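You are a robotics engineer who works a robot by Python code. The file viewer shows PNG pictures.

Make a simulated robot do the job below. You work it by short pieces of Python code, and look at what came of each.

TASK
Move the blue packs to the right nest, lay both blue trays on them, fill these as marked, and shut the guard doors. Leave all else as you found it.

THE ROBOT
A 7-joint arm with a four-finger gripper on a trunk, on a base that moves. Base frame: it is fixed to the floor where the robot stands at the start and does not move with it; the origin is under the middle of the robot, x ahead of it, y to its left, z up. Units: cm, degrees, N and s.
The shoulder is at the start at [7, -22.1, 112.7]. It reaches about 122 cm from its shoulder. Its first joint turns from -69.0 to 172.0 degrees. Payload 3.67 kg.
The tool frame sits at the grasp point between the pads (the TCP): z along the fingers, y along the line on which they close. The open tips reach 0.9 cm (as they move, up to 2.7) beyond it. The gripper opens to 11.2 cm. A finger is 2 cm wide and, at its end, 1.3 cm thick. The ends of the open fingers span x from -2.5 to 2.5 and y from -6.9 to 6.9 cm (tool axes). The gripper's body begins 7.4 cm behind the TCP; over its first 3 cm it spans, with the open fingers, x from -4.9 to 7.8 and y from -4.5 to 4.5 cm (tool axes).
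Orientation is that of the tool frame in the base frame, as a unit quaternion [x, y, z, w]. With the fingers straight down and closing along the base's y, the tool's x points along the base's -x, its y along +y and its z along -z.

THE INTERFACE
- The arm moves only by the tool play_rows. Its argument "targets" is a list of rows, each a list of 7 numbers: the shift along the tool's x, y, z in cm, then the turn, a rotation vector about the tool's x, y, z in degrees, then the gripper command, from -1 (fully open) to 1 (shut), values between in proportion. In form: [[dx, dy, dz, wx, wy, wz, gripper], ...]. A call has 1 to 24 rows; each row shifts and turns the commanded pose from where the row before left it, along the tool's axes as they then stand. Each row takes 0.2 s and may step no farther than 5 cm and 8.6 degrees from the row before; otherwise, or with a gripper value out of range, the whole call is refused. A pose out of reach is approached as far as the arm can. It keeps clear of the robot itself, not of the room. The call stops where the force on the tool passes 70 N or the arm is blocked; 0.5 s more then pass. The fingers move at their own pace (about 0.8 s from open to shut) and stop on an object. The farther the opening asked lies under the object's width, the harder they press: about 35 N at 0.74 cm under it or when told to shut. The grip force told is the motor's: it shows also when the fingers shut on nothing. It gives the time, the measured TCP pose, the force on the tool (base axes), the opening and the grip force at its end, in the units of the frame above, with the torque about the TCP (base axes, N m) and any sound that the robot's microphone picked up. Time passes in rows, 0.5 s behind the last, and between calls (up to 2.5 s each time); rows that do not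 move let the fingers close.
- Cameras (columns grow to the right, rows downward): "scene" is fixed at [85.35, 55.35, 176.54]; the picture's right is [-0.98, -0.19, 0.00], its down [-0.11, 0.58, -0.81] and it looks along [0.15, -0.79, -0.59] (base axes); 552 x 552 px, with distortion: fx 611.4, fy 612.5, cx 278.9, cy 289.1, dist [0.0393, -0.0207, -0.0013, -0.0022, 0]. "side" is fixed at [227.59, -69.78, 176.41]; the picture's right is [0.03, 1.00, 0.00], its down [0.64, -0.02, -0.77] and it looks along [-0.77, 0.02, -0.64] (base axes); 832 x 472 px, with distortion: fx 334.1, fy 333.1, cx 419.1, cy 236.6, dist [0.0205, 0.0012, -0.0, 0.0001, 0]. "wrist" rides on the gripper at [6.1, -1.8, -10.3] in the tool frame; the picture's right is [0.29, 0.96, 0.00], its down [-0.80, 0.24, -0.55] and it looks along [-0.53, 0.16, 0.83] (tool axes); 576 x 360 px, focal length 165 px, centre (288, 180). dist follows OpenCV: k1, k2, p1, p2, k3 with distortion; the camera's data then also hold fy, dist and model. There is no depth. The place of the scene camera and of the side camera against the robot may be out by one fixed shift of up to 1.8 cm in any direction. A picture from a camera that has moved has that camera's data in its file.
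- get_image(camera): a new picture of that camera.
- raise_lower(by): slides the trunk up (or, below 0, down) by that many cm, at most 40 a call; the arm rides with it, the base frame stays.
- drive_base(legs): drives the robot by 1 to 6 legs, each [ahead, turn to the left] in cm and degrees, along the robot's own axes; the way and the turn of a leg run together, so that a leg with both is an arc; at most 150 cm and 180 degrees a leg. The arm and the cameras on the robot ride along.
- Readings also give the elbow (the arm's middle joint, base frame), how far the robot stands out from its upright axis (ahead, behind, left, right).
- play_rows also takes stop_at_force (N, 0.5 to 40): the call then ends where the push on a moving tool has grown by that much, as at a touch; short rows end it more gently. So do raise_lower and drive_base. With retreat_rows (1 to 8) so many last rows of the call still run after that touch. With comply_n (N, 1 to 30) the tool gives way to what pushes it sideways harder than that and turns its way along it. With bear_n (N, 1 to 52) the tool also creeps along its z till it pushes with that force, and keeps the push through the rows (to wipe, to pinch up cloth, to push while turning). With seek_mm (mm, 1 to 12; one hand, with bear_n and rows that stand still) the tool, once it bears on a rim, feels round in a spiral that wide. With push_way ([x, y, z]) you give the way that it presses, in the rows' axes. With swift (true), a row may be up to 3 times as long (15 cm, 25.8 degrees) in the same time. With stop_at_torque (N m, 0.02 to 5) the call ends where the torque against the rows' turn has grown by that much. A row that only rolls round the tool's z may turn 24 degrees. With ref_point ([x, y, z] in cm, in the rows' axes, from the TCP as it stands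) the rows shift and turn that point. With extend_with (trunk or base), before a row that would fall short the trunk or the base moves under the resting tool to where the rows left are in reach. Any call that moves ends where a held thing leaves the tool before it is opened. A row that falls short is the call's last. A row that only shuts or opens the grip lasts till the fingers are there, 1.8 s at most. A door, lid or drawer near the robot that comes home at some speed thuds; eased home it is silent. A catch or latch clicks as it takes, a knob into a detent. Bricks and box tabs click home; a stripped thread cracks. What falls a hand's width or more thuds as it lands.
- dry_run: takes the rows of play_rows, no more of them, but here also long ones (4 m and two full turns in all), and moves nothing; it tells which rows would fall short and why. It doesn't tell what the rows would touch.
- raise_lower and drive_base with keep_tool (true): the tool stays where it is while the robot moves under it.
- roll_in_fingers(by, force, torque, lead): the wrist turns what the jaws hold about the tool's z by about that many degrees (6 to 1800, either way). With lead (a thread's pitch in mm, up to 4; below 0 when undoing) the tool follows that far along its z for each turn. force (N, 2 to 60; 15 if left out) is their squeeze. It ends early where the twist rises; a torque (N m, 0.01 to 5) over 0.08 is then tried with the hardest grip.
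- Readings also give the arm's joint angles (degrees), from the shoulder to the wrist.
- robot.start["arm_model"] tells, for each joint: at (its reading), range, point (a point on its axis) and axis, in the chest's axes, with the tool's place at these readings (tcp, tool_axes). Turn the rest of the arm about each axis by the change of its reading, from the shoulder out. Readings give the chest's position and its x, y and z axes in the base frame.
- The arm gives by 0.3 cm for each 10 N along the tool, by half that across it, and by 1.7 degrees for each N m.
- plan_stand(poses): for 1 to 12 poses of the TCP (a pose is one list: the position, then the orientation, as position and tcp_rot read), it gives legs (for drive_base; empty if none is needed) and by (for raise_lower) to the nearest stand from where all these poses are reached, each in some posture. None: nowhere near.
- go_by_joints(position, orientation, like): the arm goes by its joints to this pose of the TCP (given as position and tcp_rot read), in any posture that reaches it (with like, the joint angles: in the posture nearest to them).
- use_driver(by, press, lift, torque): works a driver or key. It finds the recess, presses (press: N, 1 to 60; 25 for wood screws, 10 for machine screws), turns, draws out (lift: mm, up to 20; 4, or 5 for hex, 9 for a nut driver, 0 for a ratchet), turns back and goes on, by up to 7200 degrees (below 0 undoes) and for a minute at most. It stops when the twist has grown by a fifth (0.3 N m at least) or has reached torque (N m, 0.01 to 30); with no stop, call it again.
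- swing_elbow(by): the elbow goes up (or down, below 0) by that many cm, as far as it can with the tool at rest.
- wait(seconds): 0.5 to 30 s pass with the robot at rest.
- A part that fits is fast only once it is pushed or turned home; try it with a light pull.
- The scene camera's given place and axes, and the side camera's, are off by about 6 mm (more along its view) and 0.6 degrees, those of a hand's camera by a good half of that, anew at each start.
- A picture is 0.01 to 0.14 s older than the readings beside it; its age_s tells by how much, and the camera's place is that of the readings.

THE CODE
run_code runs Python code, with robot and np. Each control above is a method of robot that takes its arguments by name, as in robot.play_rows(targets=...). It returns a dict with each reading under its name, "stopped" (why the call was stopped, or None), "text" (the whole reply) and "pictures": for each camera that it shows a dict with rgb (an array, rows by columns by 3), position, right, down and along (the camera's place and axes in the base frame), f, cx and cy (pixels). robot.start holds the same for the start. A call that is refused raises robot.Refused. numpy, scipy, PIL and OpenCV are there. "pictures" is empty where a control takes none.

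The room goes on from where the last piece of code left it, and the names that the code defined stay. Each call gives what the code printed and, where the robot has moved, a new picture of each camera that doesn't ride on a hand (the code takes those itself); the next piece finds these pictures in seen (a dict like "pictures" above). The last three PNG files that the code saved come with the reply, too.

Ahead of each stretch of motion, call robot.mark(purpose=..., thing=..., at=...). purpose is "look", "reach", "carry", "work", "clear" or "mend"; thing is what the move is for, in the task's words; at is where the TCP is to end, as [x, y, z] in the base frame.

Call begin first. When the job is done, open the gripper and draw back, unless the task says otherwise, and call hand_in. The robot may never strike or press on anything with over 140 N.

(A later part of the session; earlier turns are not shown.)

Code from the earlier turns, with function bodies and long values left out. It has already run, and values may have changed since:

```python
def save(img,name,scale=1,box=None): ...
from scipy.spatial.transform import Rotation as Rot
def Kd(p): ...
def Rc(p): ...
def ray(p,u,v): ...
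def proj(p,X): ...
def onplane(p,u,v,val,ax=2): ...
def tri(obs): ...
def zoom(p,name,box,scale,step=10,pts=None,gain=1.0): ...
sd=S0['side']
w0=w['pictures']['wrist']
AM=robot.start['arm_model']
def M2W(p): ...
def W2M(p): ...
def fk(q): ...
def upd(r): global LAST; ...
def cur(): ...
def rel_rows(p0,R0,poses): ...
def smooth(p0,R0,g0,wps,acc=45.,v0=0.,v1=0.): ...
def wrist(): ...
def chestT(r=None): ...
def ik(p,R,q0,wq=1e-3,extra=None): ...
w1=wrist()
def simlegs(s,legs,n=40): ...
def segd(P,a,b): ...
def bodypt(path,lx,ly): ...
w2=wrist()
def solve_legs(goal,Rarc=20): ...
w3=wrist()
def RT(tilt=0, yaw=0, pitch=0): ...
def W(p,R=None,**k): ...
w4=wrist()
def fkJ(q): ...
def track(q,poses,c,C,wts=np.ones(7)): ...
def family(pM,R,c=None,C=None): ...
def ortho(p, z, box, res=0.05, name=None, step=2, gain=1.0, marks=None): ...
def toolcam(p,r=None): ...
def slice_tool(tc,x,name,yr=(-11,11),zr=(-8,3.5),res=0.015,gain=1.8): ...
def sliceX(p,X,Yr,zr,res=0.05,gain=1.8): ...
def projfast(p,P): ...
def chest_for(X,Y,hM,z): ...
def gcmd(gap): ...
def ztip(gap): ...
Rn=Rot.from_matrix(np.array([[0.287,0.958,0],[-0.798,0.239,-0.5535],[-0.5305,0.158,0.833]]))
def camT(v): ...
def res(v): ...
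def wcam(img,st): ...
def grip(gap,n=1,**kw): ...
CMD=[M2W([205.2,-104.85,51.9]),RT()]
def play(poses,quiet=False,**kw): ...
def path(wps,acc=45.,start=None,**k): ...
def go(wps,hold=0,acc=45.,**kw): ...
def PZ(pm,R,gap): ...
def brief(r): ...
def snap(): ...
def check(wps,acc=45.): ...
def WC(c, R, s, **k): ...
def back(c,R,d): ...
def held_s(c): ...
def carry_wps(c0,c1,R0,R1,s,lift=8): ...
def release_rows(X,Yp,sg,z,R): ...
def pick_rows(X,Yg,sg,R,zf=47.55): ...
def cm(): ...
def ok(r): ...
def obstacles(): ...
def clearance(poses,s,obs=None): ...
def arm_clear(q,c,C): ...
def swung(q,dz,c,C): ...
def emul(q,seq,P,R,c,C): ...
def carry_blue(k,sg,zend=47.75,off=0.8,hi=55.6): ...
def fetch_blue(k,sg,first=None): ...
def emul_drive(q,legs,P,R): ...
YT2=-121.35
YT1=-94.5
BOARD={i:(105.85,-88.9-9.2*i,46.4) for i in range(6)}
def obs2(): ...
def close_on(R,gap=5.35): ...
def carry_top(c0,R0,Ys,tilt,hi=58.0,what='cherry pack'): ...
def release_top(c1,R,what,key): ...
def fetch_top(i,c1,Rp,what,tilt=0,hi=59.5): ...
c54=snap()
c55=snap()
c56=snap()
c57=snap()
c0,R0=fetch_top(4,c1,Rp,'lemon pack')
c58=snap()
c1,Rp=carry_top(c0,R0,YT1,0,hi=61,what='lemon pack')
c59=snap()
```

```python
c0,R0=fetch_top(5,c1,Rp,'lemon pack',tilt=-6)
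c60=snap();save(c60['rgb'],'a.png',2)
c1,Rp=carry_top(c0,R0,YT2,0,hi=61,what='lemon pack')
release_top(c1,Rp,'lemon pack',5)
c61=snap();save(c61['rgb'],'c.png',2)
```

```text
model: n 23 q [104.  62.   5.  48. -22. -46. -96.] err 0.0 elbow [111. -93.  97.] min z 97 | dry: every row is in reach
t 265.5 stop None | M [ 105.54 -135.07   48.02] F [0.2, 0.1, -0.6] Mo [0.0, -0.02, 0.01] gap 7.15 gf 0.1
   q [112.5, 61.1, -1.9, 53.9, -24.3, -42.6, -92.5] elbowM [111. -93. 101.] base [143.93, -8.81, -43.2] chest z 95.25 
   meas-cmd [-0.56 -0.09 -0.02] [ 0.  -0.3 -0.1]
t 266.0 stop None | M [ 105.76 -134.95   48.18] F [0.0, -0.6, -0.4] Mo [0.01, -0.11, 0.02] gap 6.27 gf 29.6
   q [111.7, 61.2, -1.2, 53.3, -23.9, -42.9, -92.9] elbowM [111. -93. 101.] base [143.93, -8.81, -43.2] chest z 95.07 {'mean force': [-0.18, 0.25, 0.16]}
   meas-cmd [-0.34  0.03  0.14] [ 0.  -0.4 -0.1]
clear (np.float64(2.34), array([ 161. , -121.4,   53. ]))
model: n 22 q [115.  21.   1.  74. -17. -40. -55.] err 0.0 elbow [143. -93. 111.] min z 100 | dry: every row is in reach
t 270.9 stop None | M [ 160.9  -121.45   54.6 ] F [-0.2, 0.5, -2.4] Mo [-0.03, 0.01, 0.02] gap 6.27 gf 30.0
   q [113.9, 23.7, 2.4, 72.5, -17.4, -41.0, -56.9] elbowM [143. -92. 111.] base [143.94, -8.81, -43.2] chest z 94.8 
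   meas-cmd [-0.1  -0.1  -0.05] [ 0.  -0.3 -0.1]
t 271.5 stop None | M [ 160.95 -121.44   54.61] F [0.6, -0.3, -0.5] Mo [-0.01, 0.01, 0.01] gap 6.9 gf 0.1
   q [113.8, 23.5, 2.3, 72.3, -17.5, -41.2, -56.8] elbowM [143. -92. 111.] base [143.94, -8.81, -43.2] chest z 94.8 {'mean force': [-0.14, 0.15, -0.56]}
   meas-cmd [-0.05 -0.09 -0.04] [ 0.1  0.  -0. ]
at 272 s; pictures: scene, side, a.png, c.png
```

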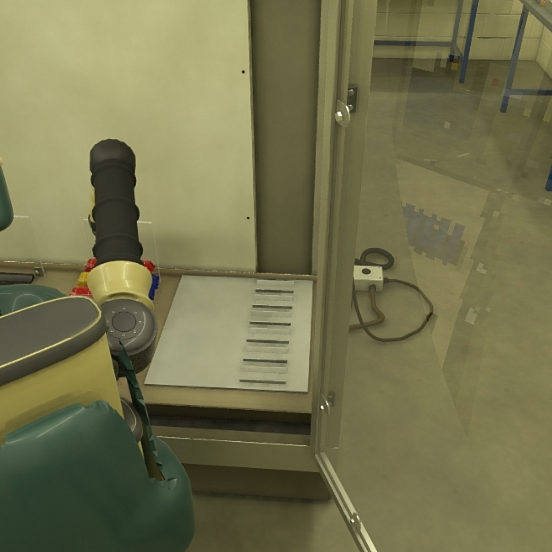

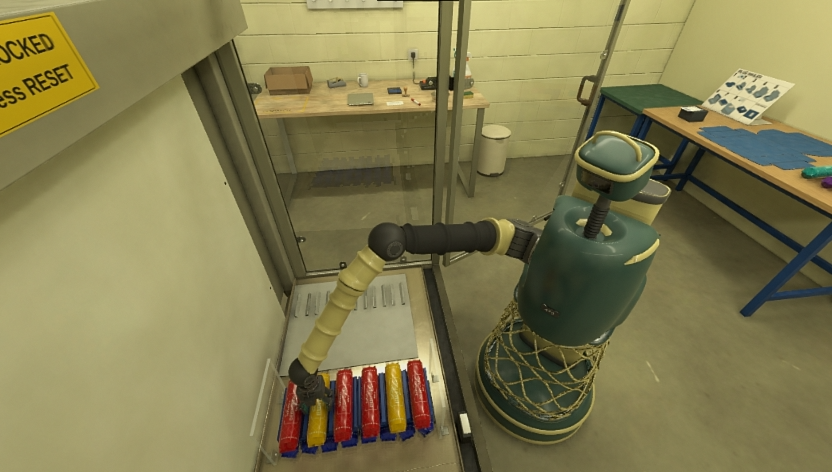

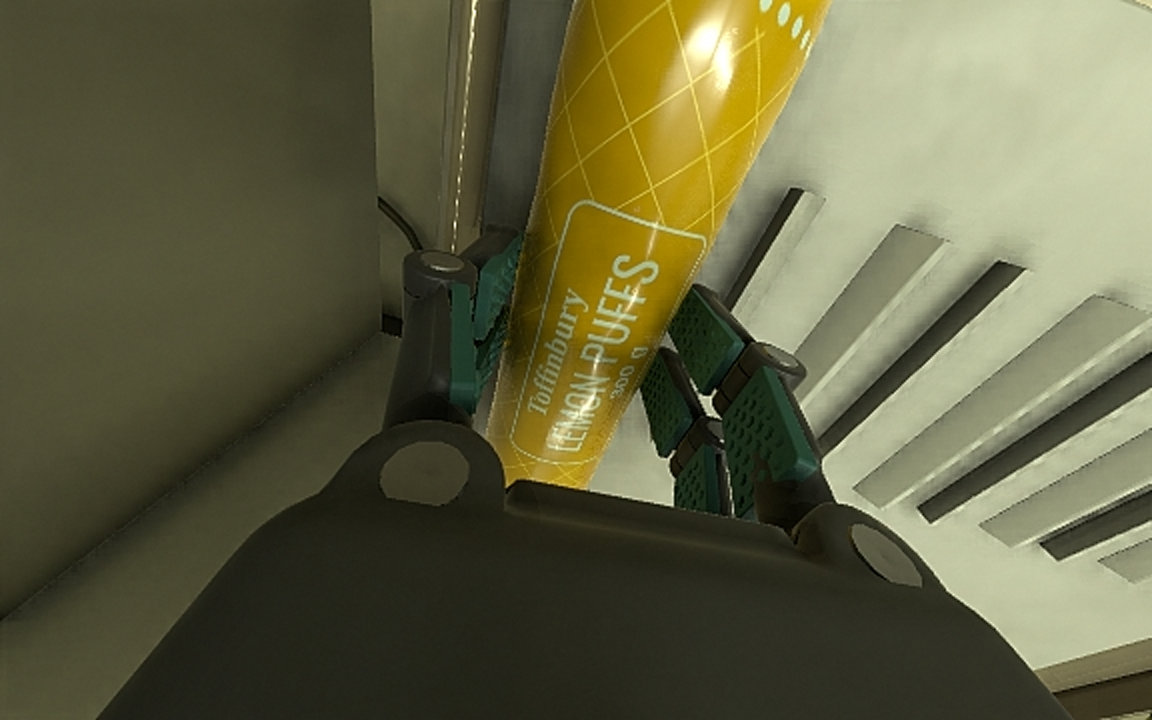

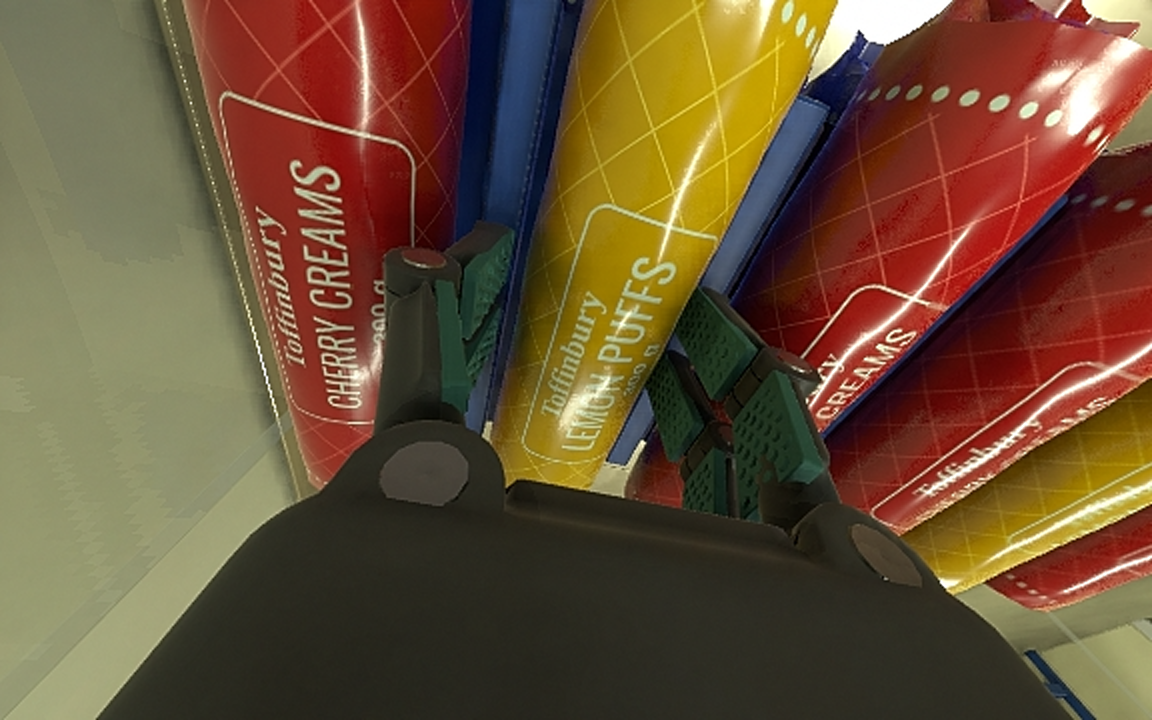

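```python
st2=dict(position=[129.86,47.37,119.35],tcp_rot=[0.553,0.833,0,0])
def fixcam(wi):
    # same pose as the reply's, with the calibrated mount
    Rw=Rc(wi).T@Rn.as_matrix();P=np.array(wi['position'])-Rw@np.array([6.1,-1.85,-10.3])
    return wcam(wi,dict(position=P,tcp_rot=Rot.from_matrix(Rw).as_quat()))
k0,k1,k2,k3,k4=[fixcam(x) for x in (w0,w1,w2,w3,w4)]
zoom(k3,'a.png',(195,175,320,260),9,gain=1.2)
zoom(k4,'b.png',(225,195,325,260),10,gain=1.2)
zoom(k0,'c.png',(355,65,480,170),9,gain=1.6)
print('far wall',[W2M(onplane(k3,*uv,0)).round(0) for uv in [(472,214),(553,152),(576,134)]],[W2M(onplane(k4,*uv,0)).round(0) for uv in [(470,259),(515,234),(576,200),(450,264)]])
print('bench left',[W2M(onplane(k2,*uv,0)).round(0) for uv in [(483,263),(478,283),(509,272),(576,248),(469,279),(451,268)]])
print('bench +Y',[W2M(onplane(sd,*uv,0)).round(0) for uv in [(745,315),(615,195),(680,190)]],W2M(onplane(k1,477,250,78)).round(0),W2M(onplane(k1,458,237,78)).round(0))
print('strike',W2M(onplane(sd,548,217,45)),W2M(onplane(sd,555,212,45)))
for nm,o in {'handle top':[(sd,584,78),(k0,428,91)],'handle bot':[(sd,578,99),(k0,385,85)],'corner':[(k1,332,115),(k0,325,83),(sd,555,211)]}.items(): X,e=tri(o);print(nm,W2M(X).round(1),e)
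```

```text
far wall [array([260., 202.,   0.]), array([183., 200.,   0.]), array([167., 200.,   0.])] [array([315., 195.,  -0.]), array([266., 200.,   0.]), array([216., 204.,   0.]), array([331., 181.,  -0.])]
bench left [array([491.,  -2.,   0.]), array([550., -35.,   0.]), array([551.,   8.,   0.]), array([554.,  82.,   0.]), array([523., -36.,   0.]), array([466., -34.,   0.])]
bench +Y [array([116., 128.,   0.]), array([-25., 129.,   0.]), array([-24., 195.,   0.])] [114. 145.  78.] [103. 121.  78.]
strike [55.60793694 14.09157362 45.        ] [50.94058667 21.0906312  45.        ]
handle top [ 47.1  15.5 127.6] [0.09, 0.09]
handle bot [ 47.2  15.9 117.2] [0.26, 0.26]
corner [50.2 21.6 45.2] [0.7, 0.6, 0.24]
at 272 s; pictures: a.png, b.png, c.png
```

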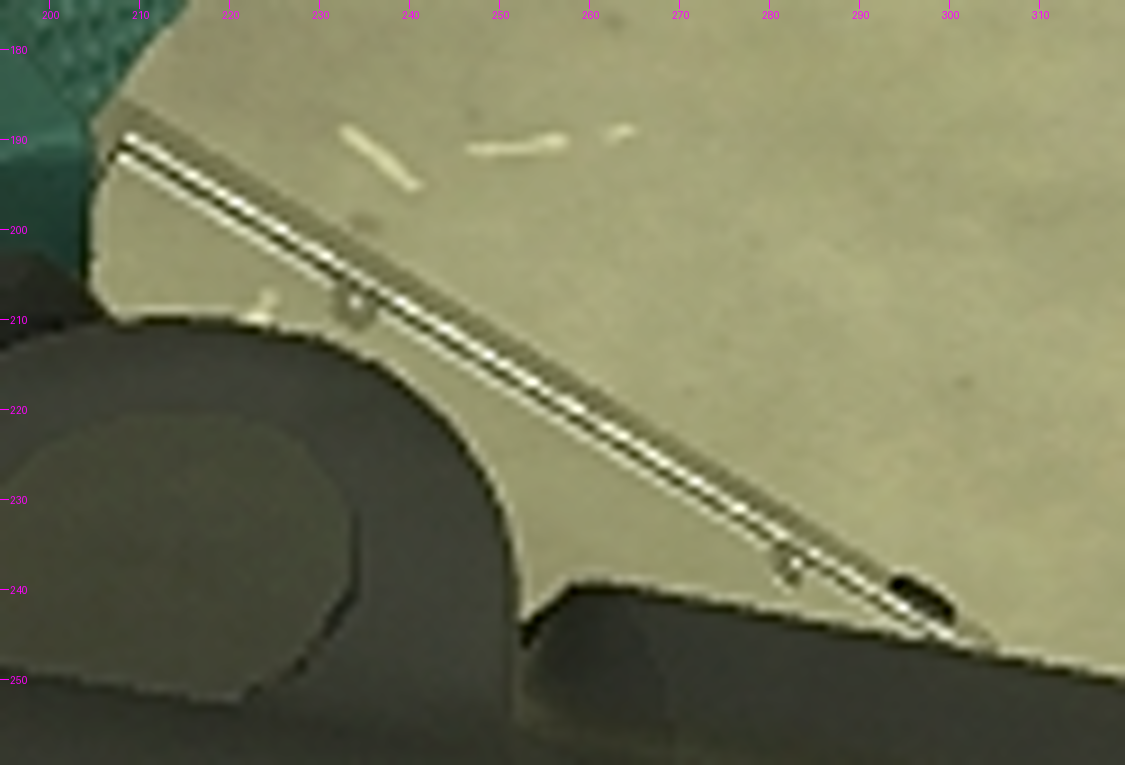

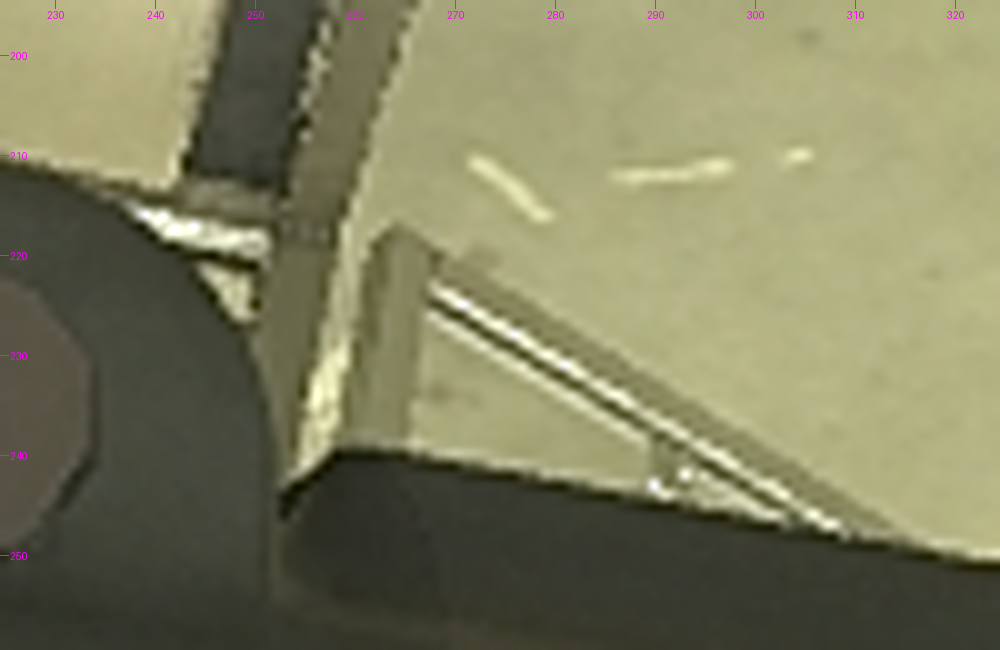

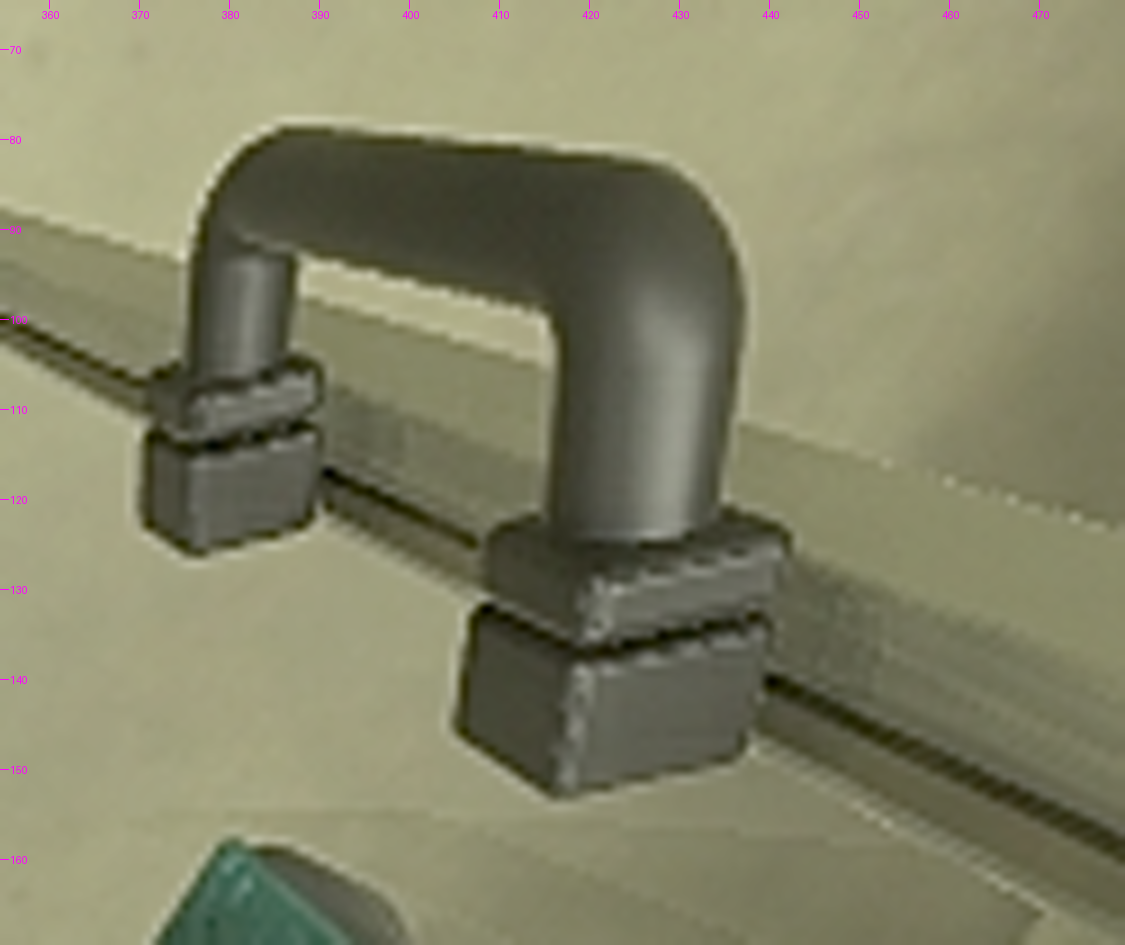

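```python
import inspect
a=robot.get_image(camera='scene'); b=robot.get_image(camera='side')
A=a['pictures']['scene']; B=b['pictures']['side']
save(A['rgb'],'a.png',2); save(B['rgb'],'b.png',2)
w=snap(); save(w['rgb'],'c.png',2)
```

```text
at 272 s; pictures: a.png, b.png, c.png
```

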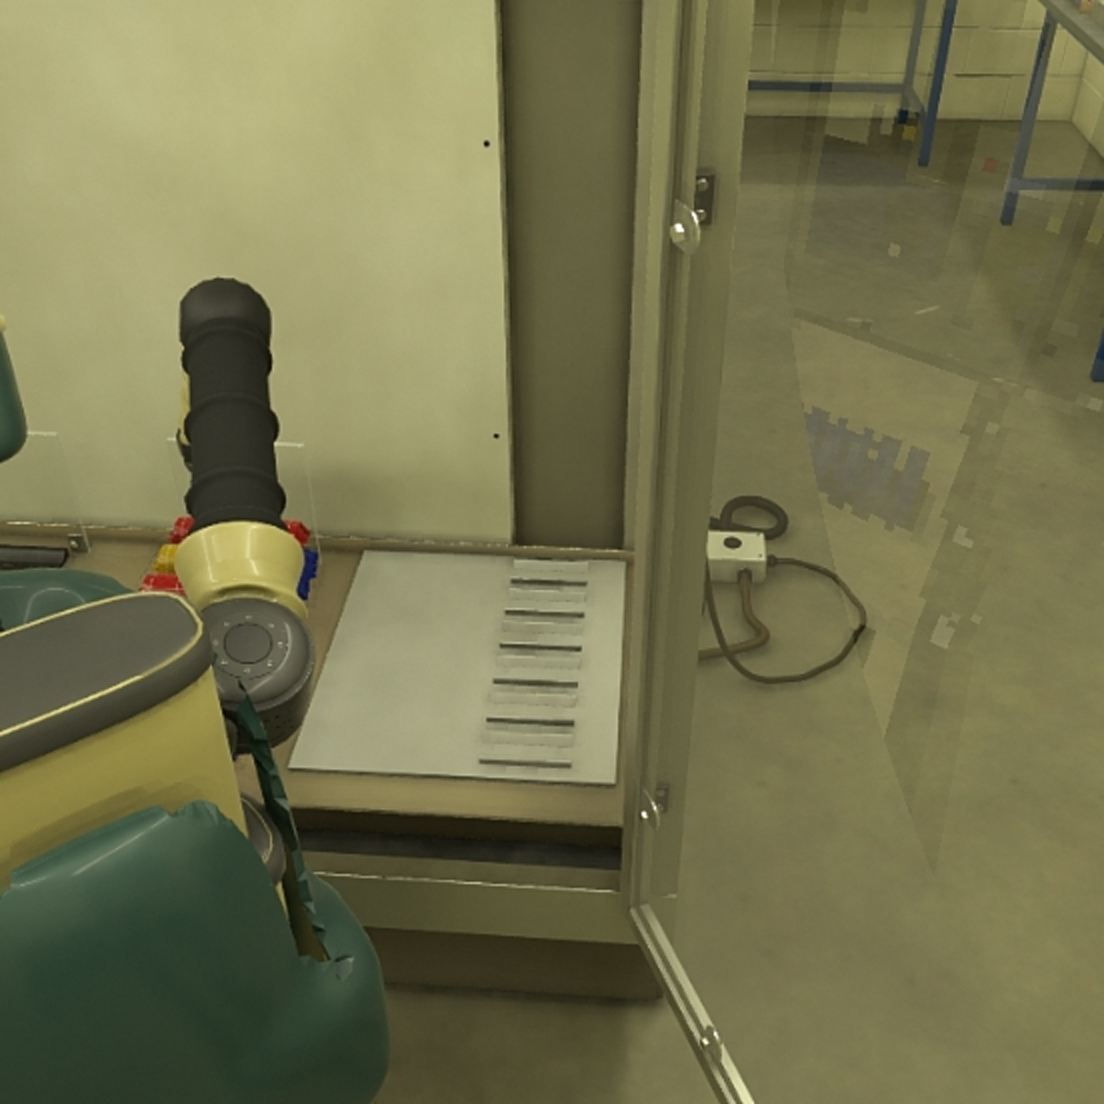

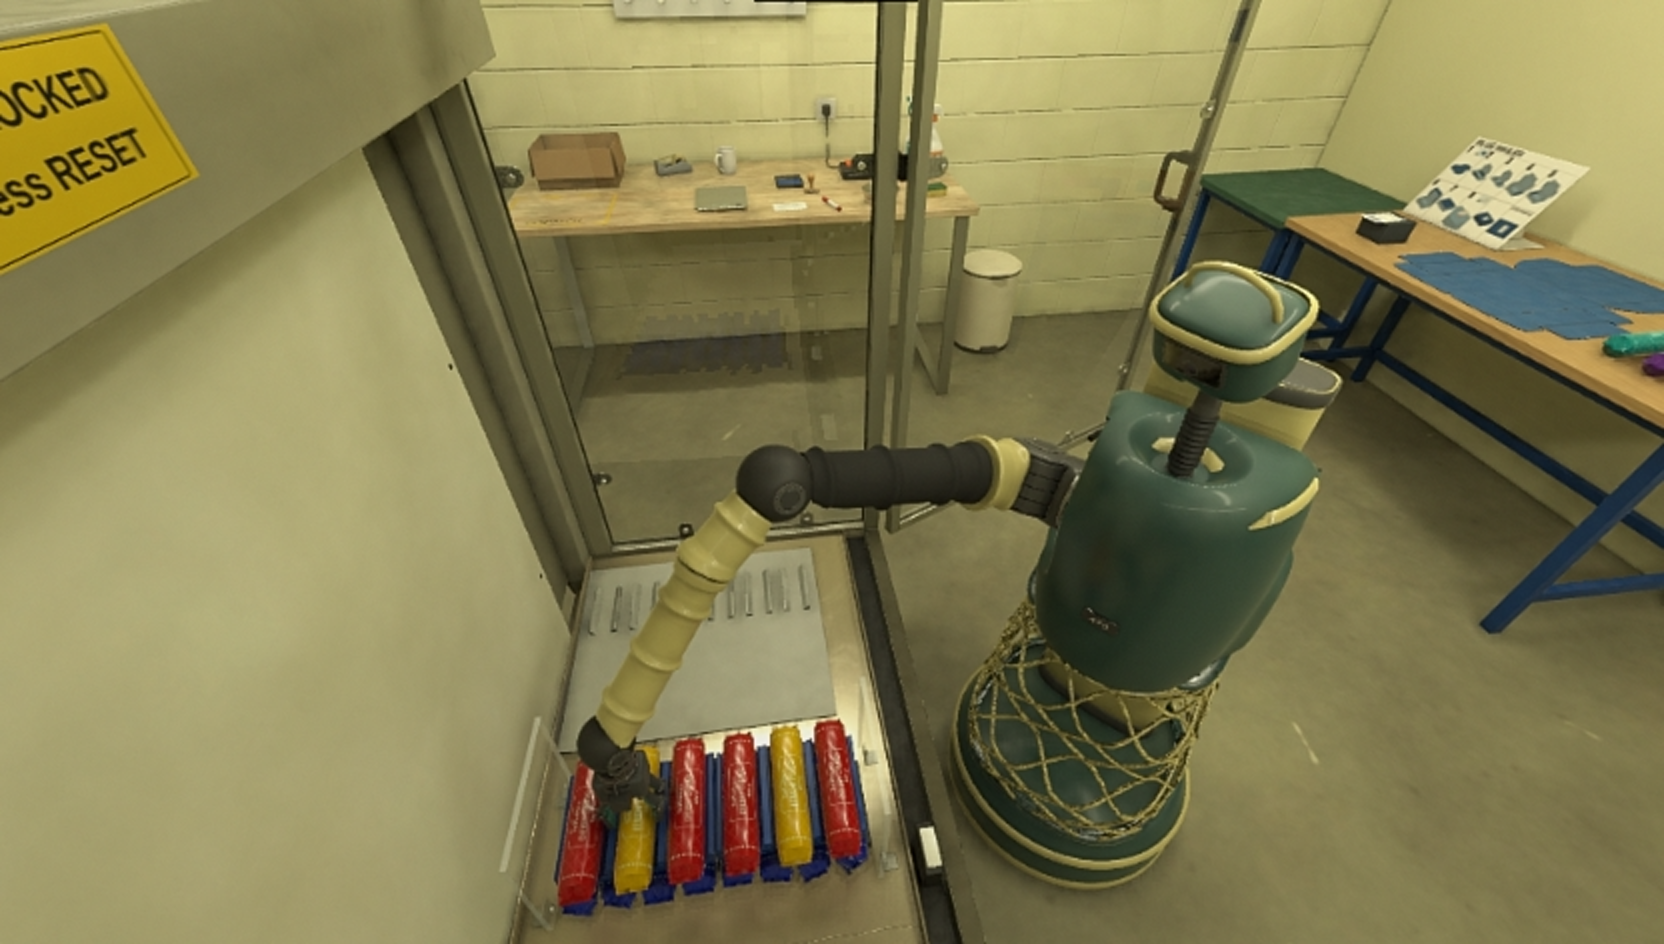

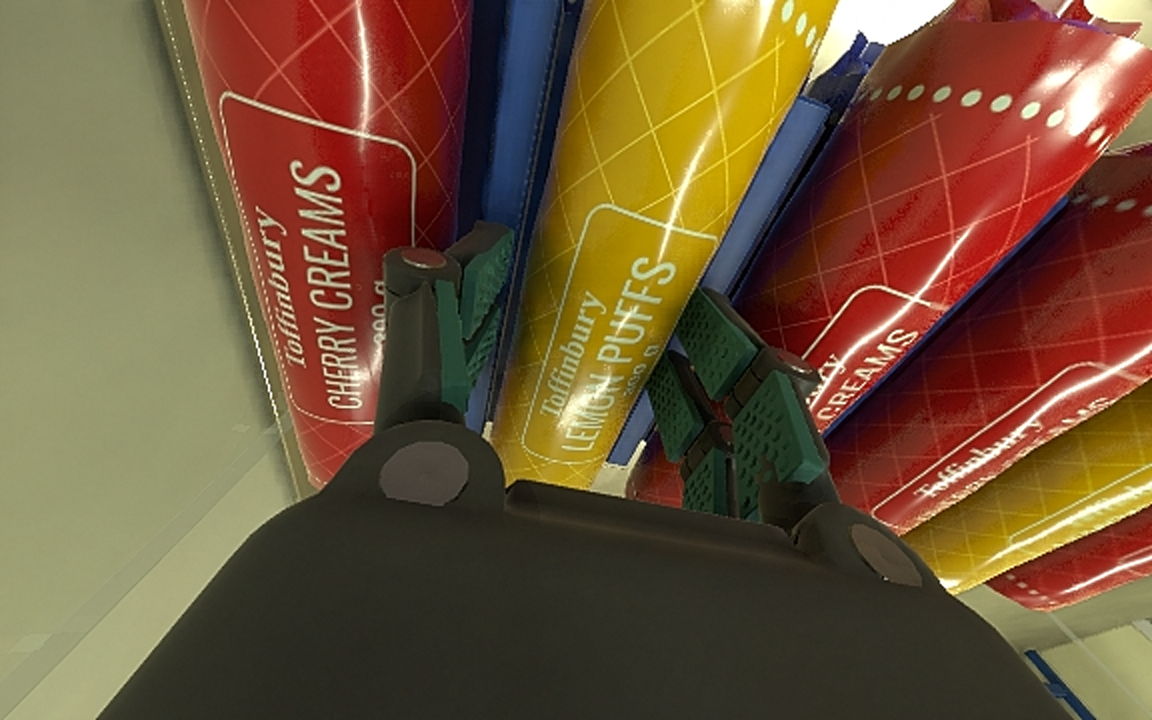

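```python
for n,k in (('k2',k2),('k3',k3),('k4',k4)):
    zoom(k,n+'.png',(0,0,576,360),2.4,step=40)
    print(n,W2M(k['position']).round(1),W2M(k['along']).round(2))
```

```text
k2 [130.4  37.8 129.5] [ 0.31 -0.47 -0.83]
k3 [198.1 -31.2 129.5] [ 0.53  0.17 -0.83]
k4 [199.4 -70.  112.7] [ 0.53  0.16 -0.83]
at 272 s; pictures: k2.png, k3.png, k4.png
```

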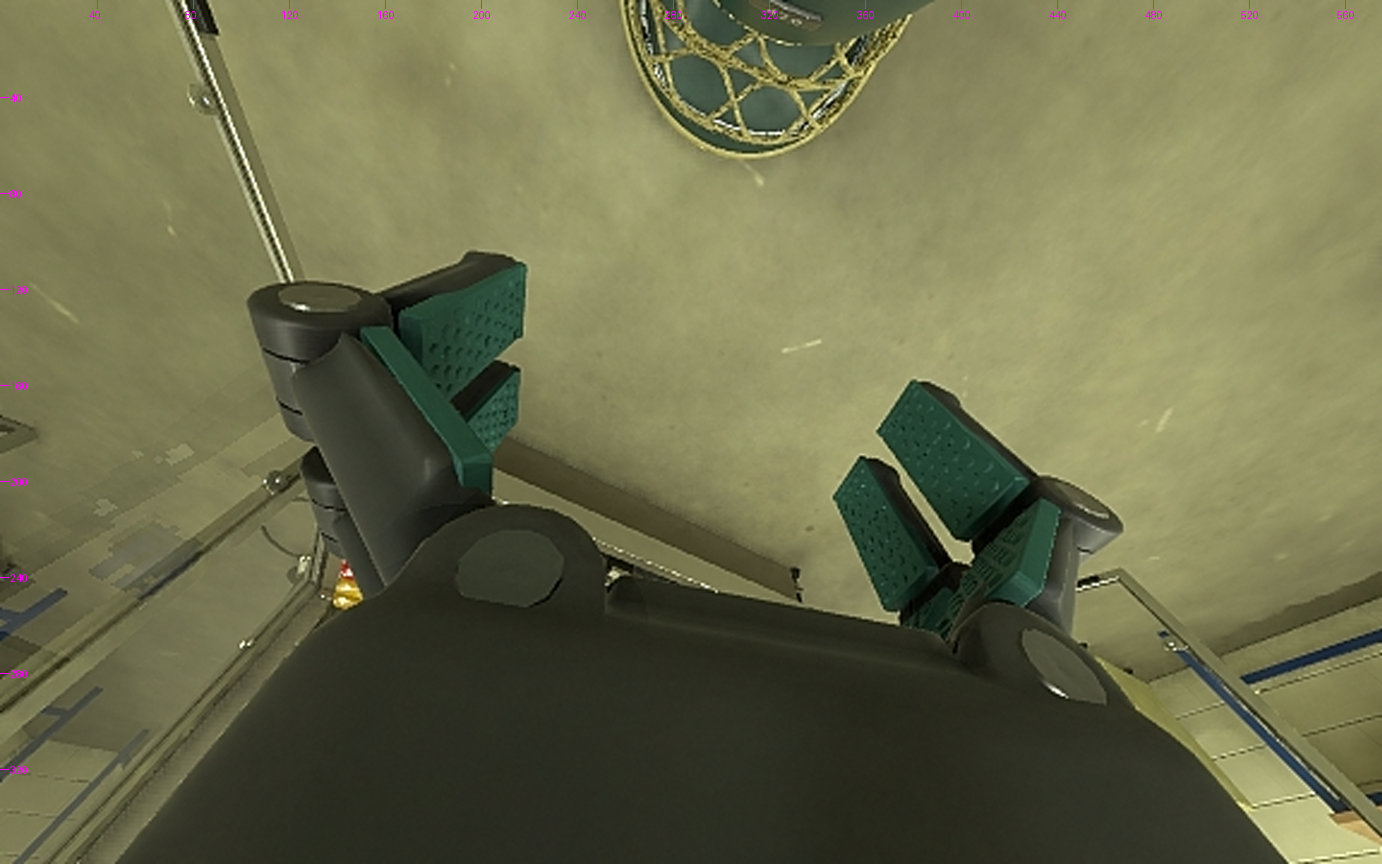

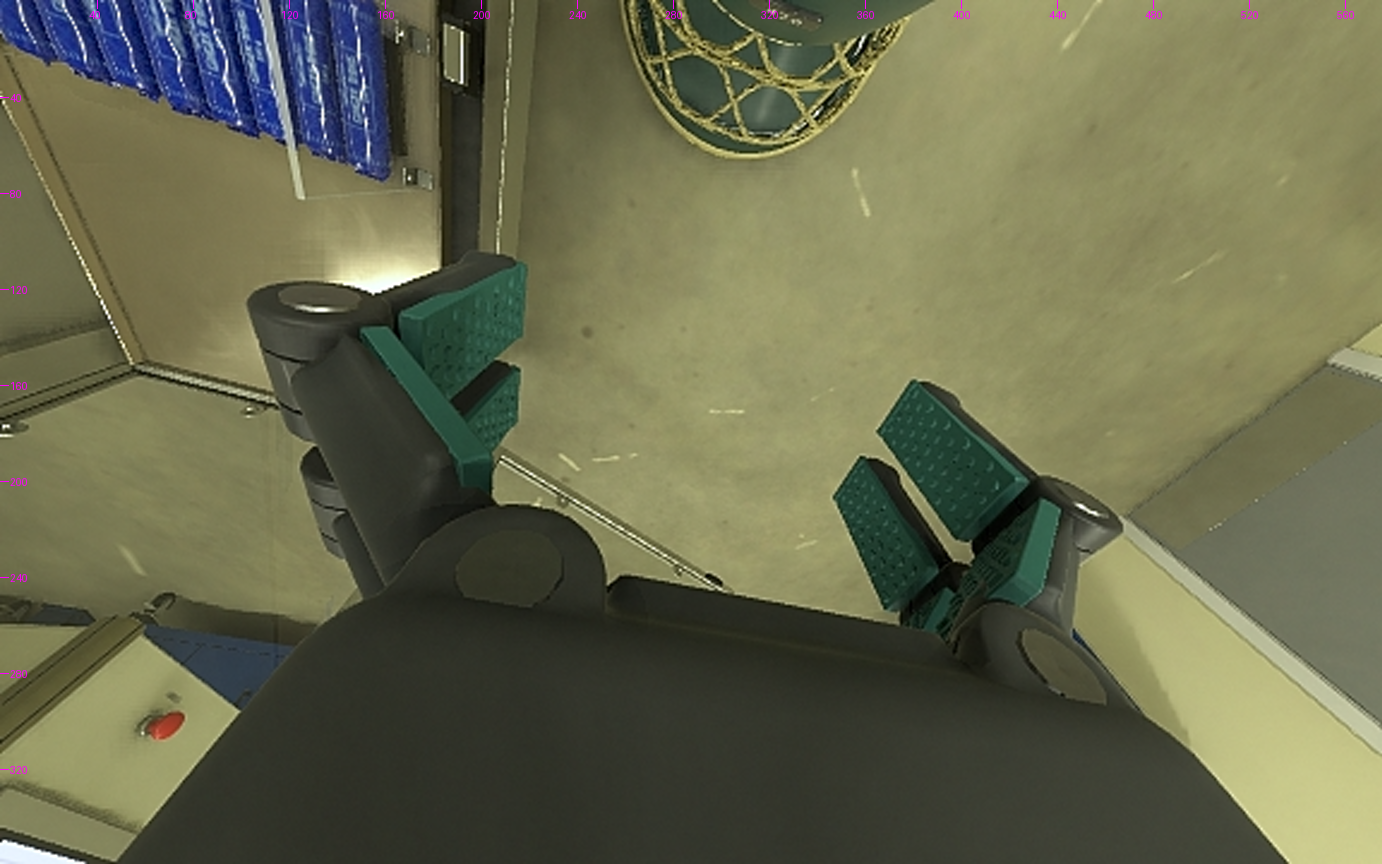

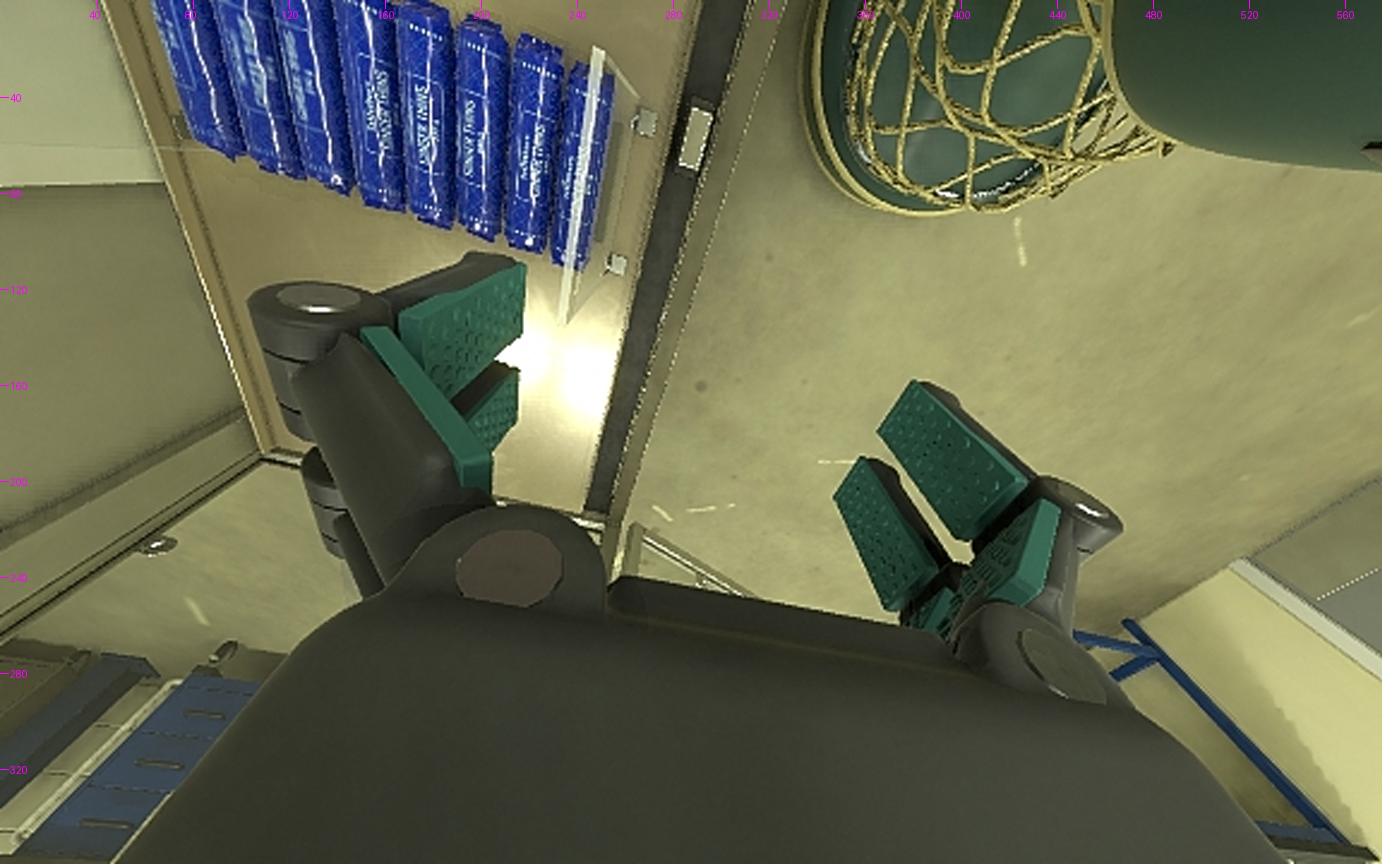

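```python
for z in (43,45,47):
    print(z,'k3',[W2M(onplane(k3,u,v,z)).round(1)[:2] for u,v in ((208.5,190),(250,215),(304,246))],
      'k4',[W2M(onplane(k4,u,v,z)).round(1)[:2] for u,v in ((264,217),(290,233),(312,247))],
      'k2',[W2M(onplane(k2,u,v,z)).round(1)[:2] for u,v in ((450,242),(467,237))])
zoom(k4,'a.png',(230,190,330,260),12,step=10,gain=1.2)
zoom(k3,'b.png',(195,175,320,260),10,step=10,gain=1.2)
zoom(k2,'c.png',(430,220,576,360),8,step=10,gain=1.2)
```

```text
43 k3 [array([277.6, -59.8]), array([291.9, -29.3]), array([314.5,  22.2])] k4 [array([273.4, -61.7]), array([282.7, -42.5]), array([292.3, -23.4])] k2 [array([312.2,  11.3]), array([317.3,  22.6])]
45 k3 [array([275.8, -59.1]), array([289.8, -29.4]), array([311.8,  21. ])] k4 [array([271.3, -61.9]), array([280.3, -43.3]), array([289.6, -24.7])] k2 [array([308.,  12.]), array([312.9,  22.9])]
47 k3 [array([274. , -58.5]), array([287.6, -29.4]), array([309.1,  19.7])] k4 [array([269.1, -62.2]), array([277.9, -44.1]), array([287. , -26.1])] k2 [array([303.8,  12.6]), array([308.6,  23.3])]
at 272 s; pictures: a.png, b.png, c.png
```

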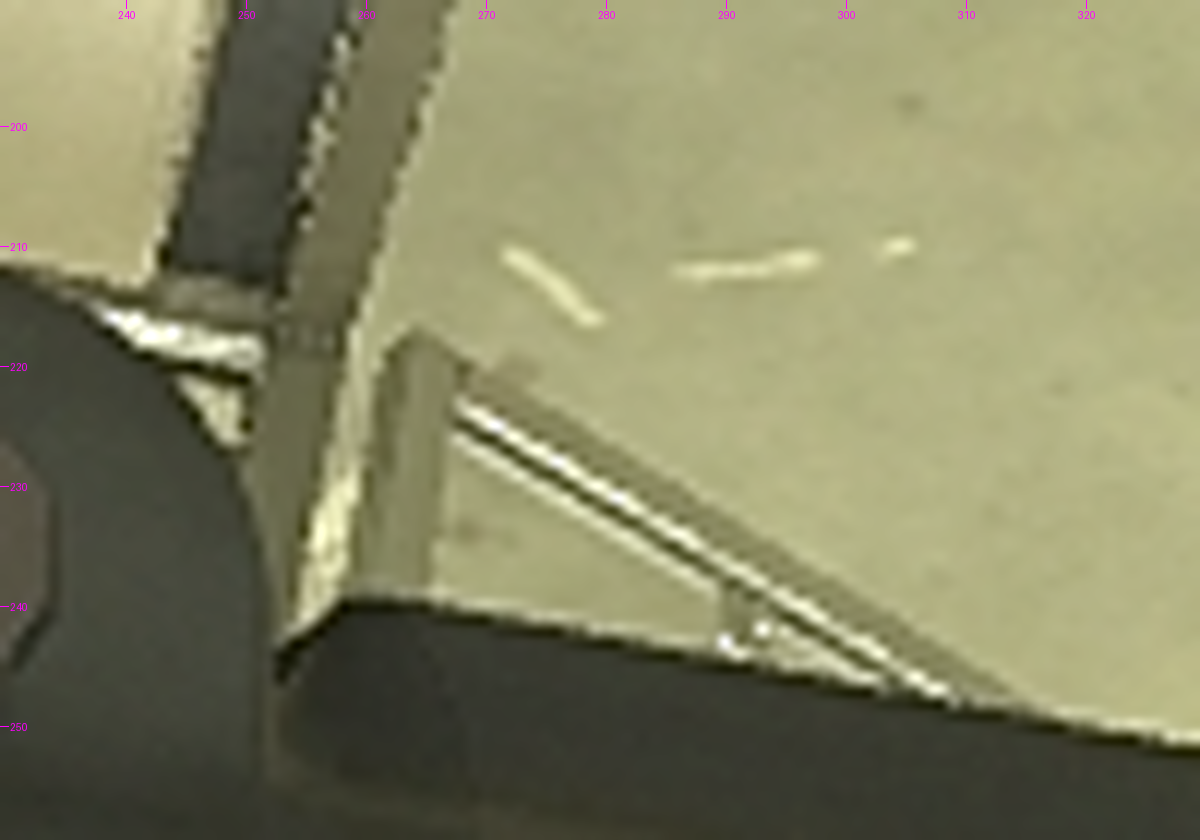

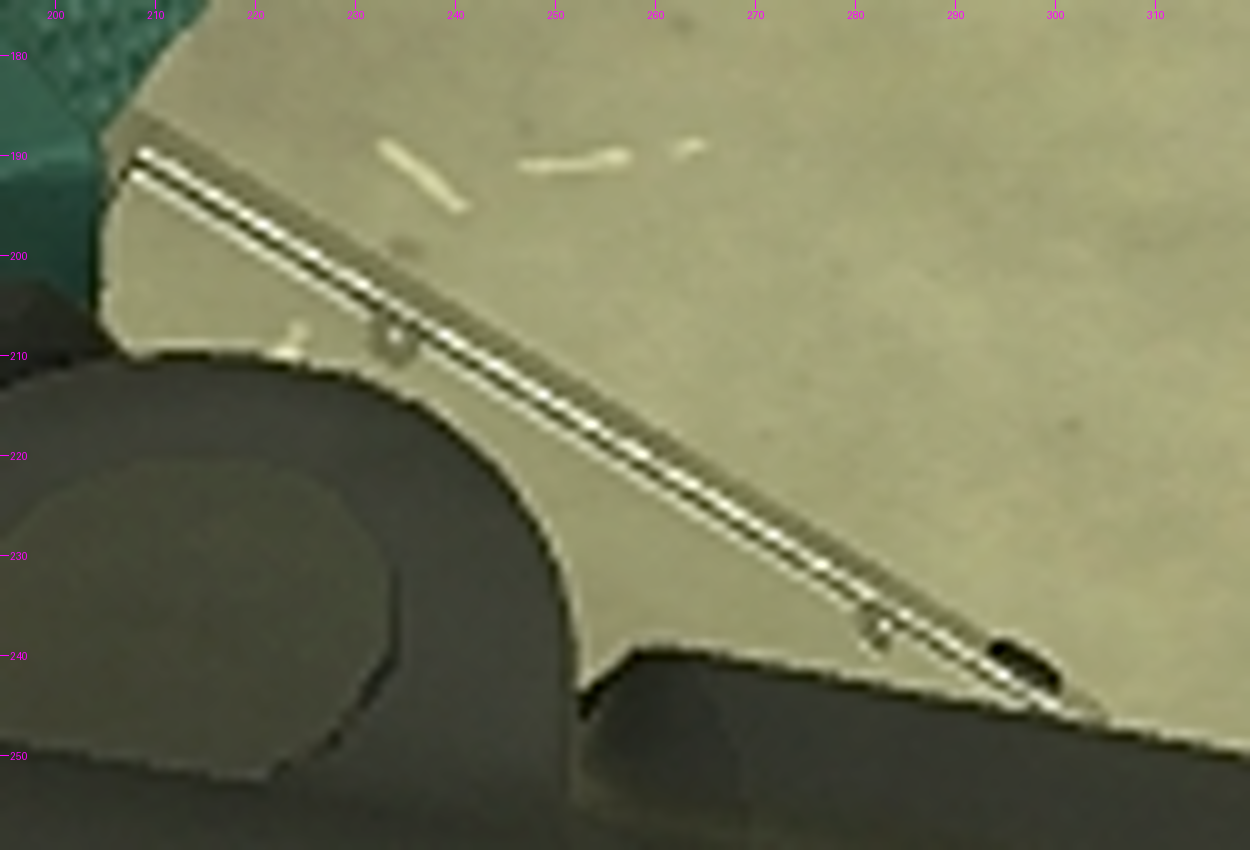

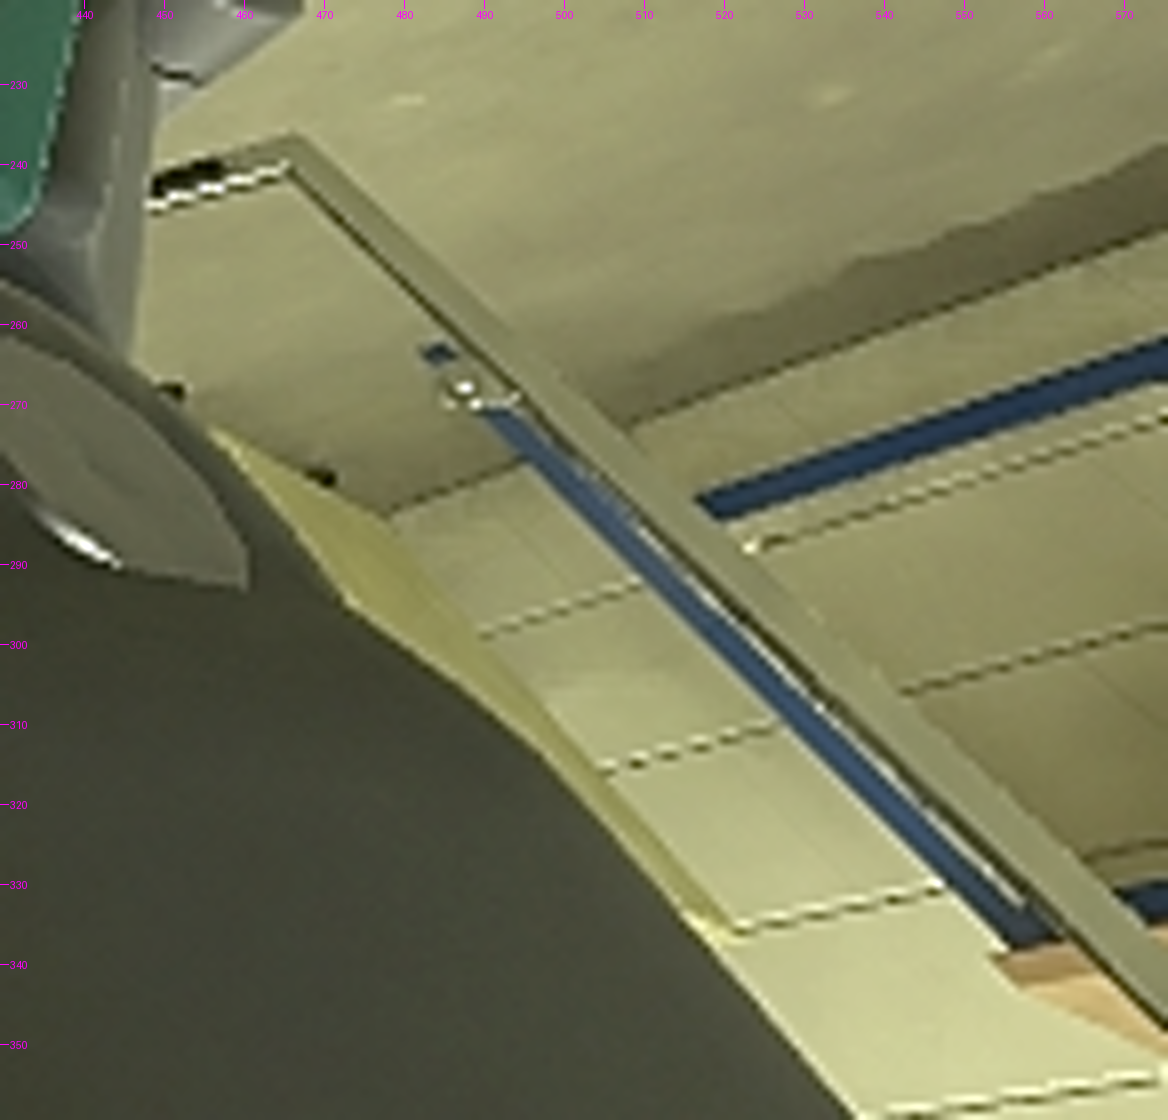

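```python
zoom(B,'a.png',(560,50,620,130),14,step=10,gain=1.1)
zoom(k0,'b.png',(0,0,576,360),2.4,step=40)
zoom(k1,'c.png',(0,0,576,360),2.4,step=40)
for n,k in (('k0',k0),('k1',k1)): print(n,W2M(k['position']).round(1),W2M(k['along']).round(2), proj(k,M2W([47.1,15.7,122])))
print(AM)
print([W2M(onplane(k4,u,v,47)).round(1) for u,v in ((293,44),(286,70))],[W2M(onplane(k3,u,v,47)).round(1) for u,v in ((188,10),(190,35))])
```

```text
k0 [ 47.9   0.6 147.5] [ 0.55  0.1  -0.83] [[399.64032956  85.86535678]]
k1 [ 31.6  -7.8 147.5] [ 0.55  0.1  -0.83] [[392.30673807 188.57568399]]
{'at': [169.6, 6.53, 44.42, 95.98, -12.05, -81.24, 45.38], 'range': [[-66.0, 170.0], [-23.0, 147.0], [-147.0, 147.0], [2.0, 144.0], [-164.0, 164.0], [-115.0, 115.0], [-172.0, 172.0]], 'point': [[6.99, -13.6, 0.01], [6.99, -22.13, 0.01], [9.78, -23.9, 15.26], [18.93, -25.49, 50.64], [30.52, -14.83, 51.84], [53.18, 8.13, 46.87], [53.18, 8.13, 41.37]], 'axis': [[0.0, -1.0, 0.0002], [0.9836, 0.0, -0.1805], [0.1793, -0.1136, 0.9772], [-0.6738, 0.7096, 0.2061], [0.6942, 0.7034, -0.1523], [0.7118, -0.7024, 0.0002], [0.0001, -0.0002, -1.0]], 'slides': [False, False, False, False, False, False, False], 'tcp': [53.18, 8.12, 24.72], 'tool_axes': [[-1.0, 0.0001, -0.0001], [0.0001, 1.0, -0.0002], [0.0001, -0.0002, -1.0]]}
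[array([192.6, -70.3,  47. ]), array([199.7, -70.5,  47. ])] [array([192.9, -70.3,  47. ]), array([199.8, -69.6,  47. ])]
at 272 s; pictures: a.png, b.png, c.png
```

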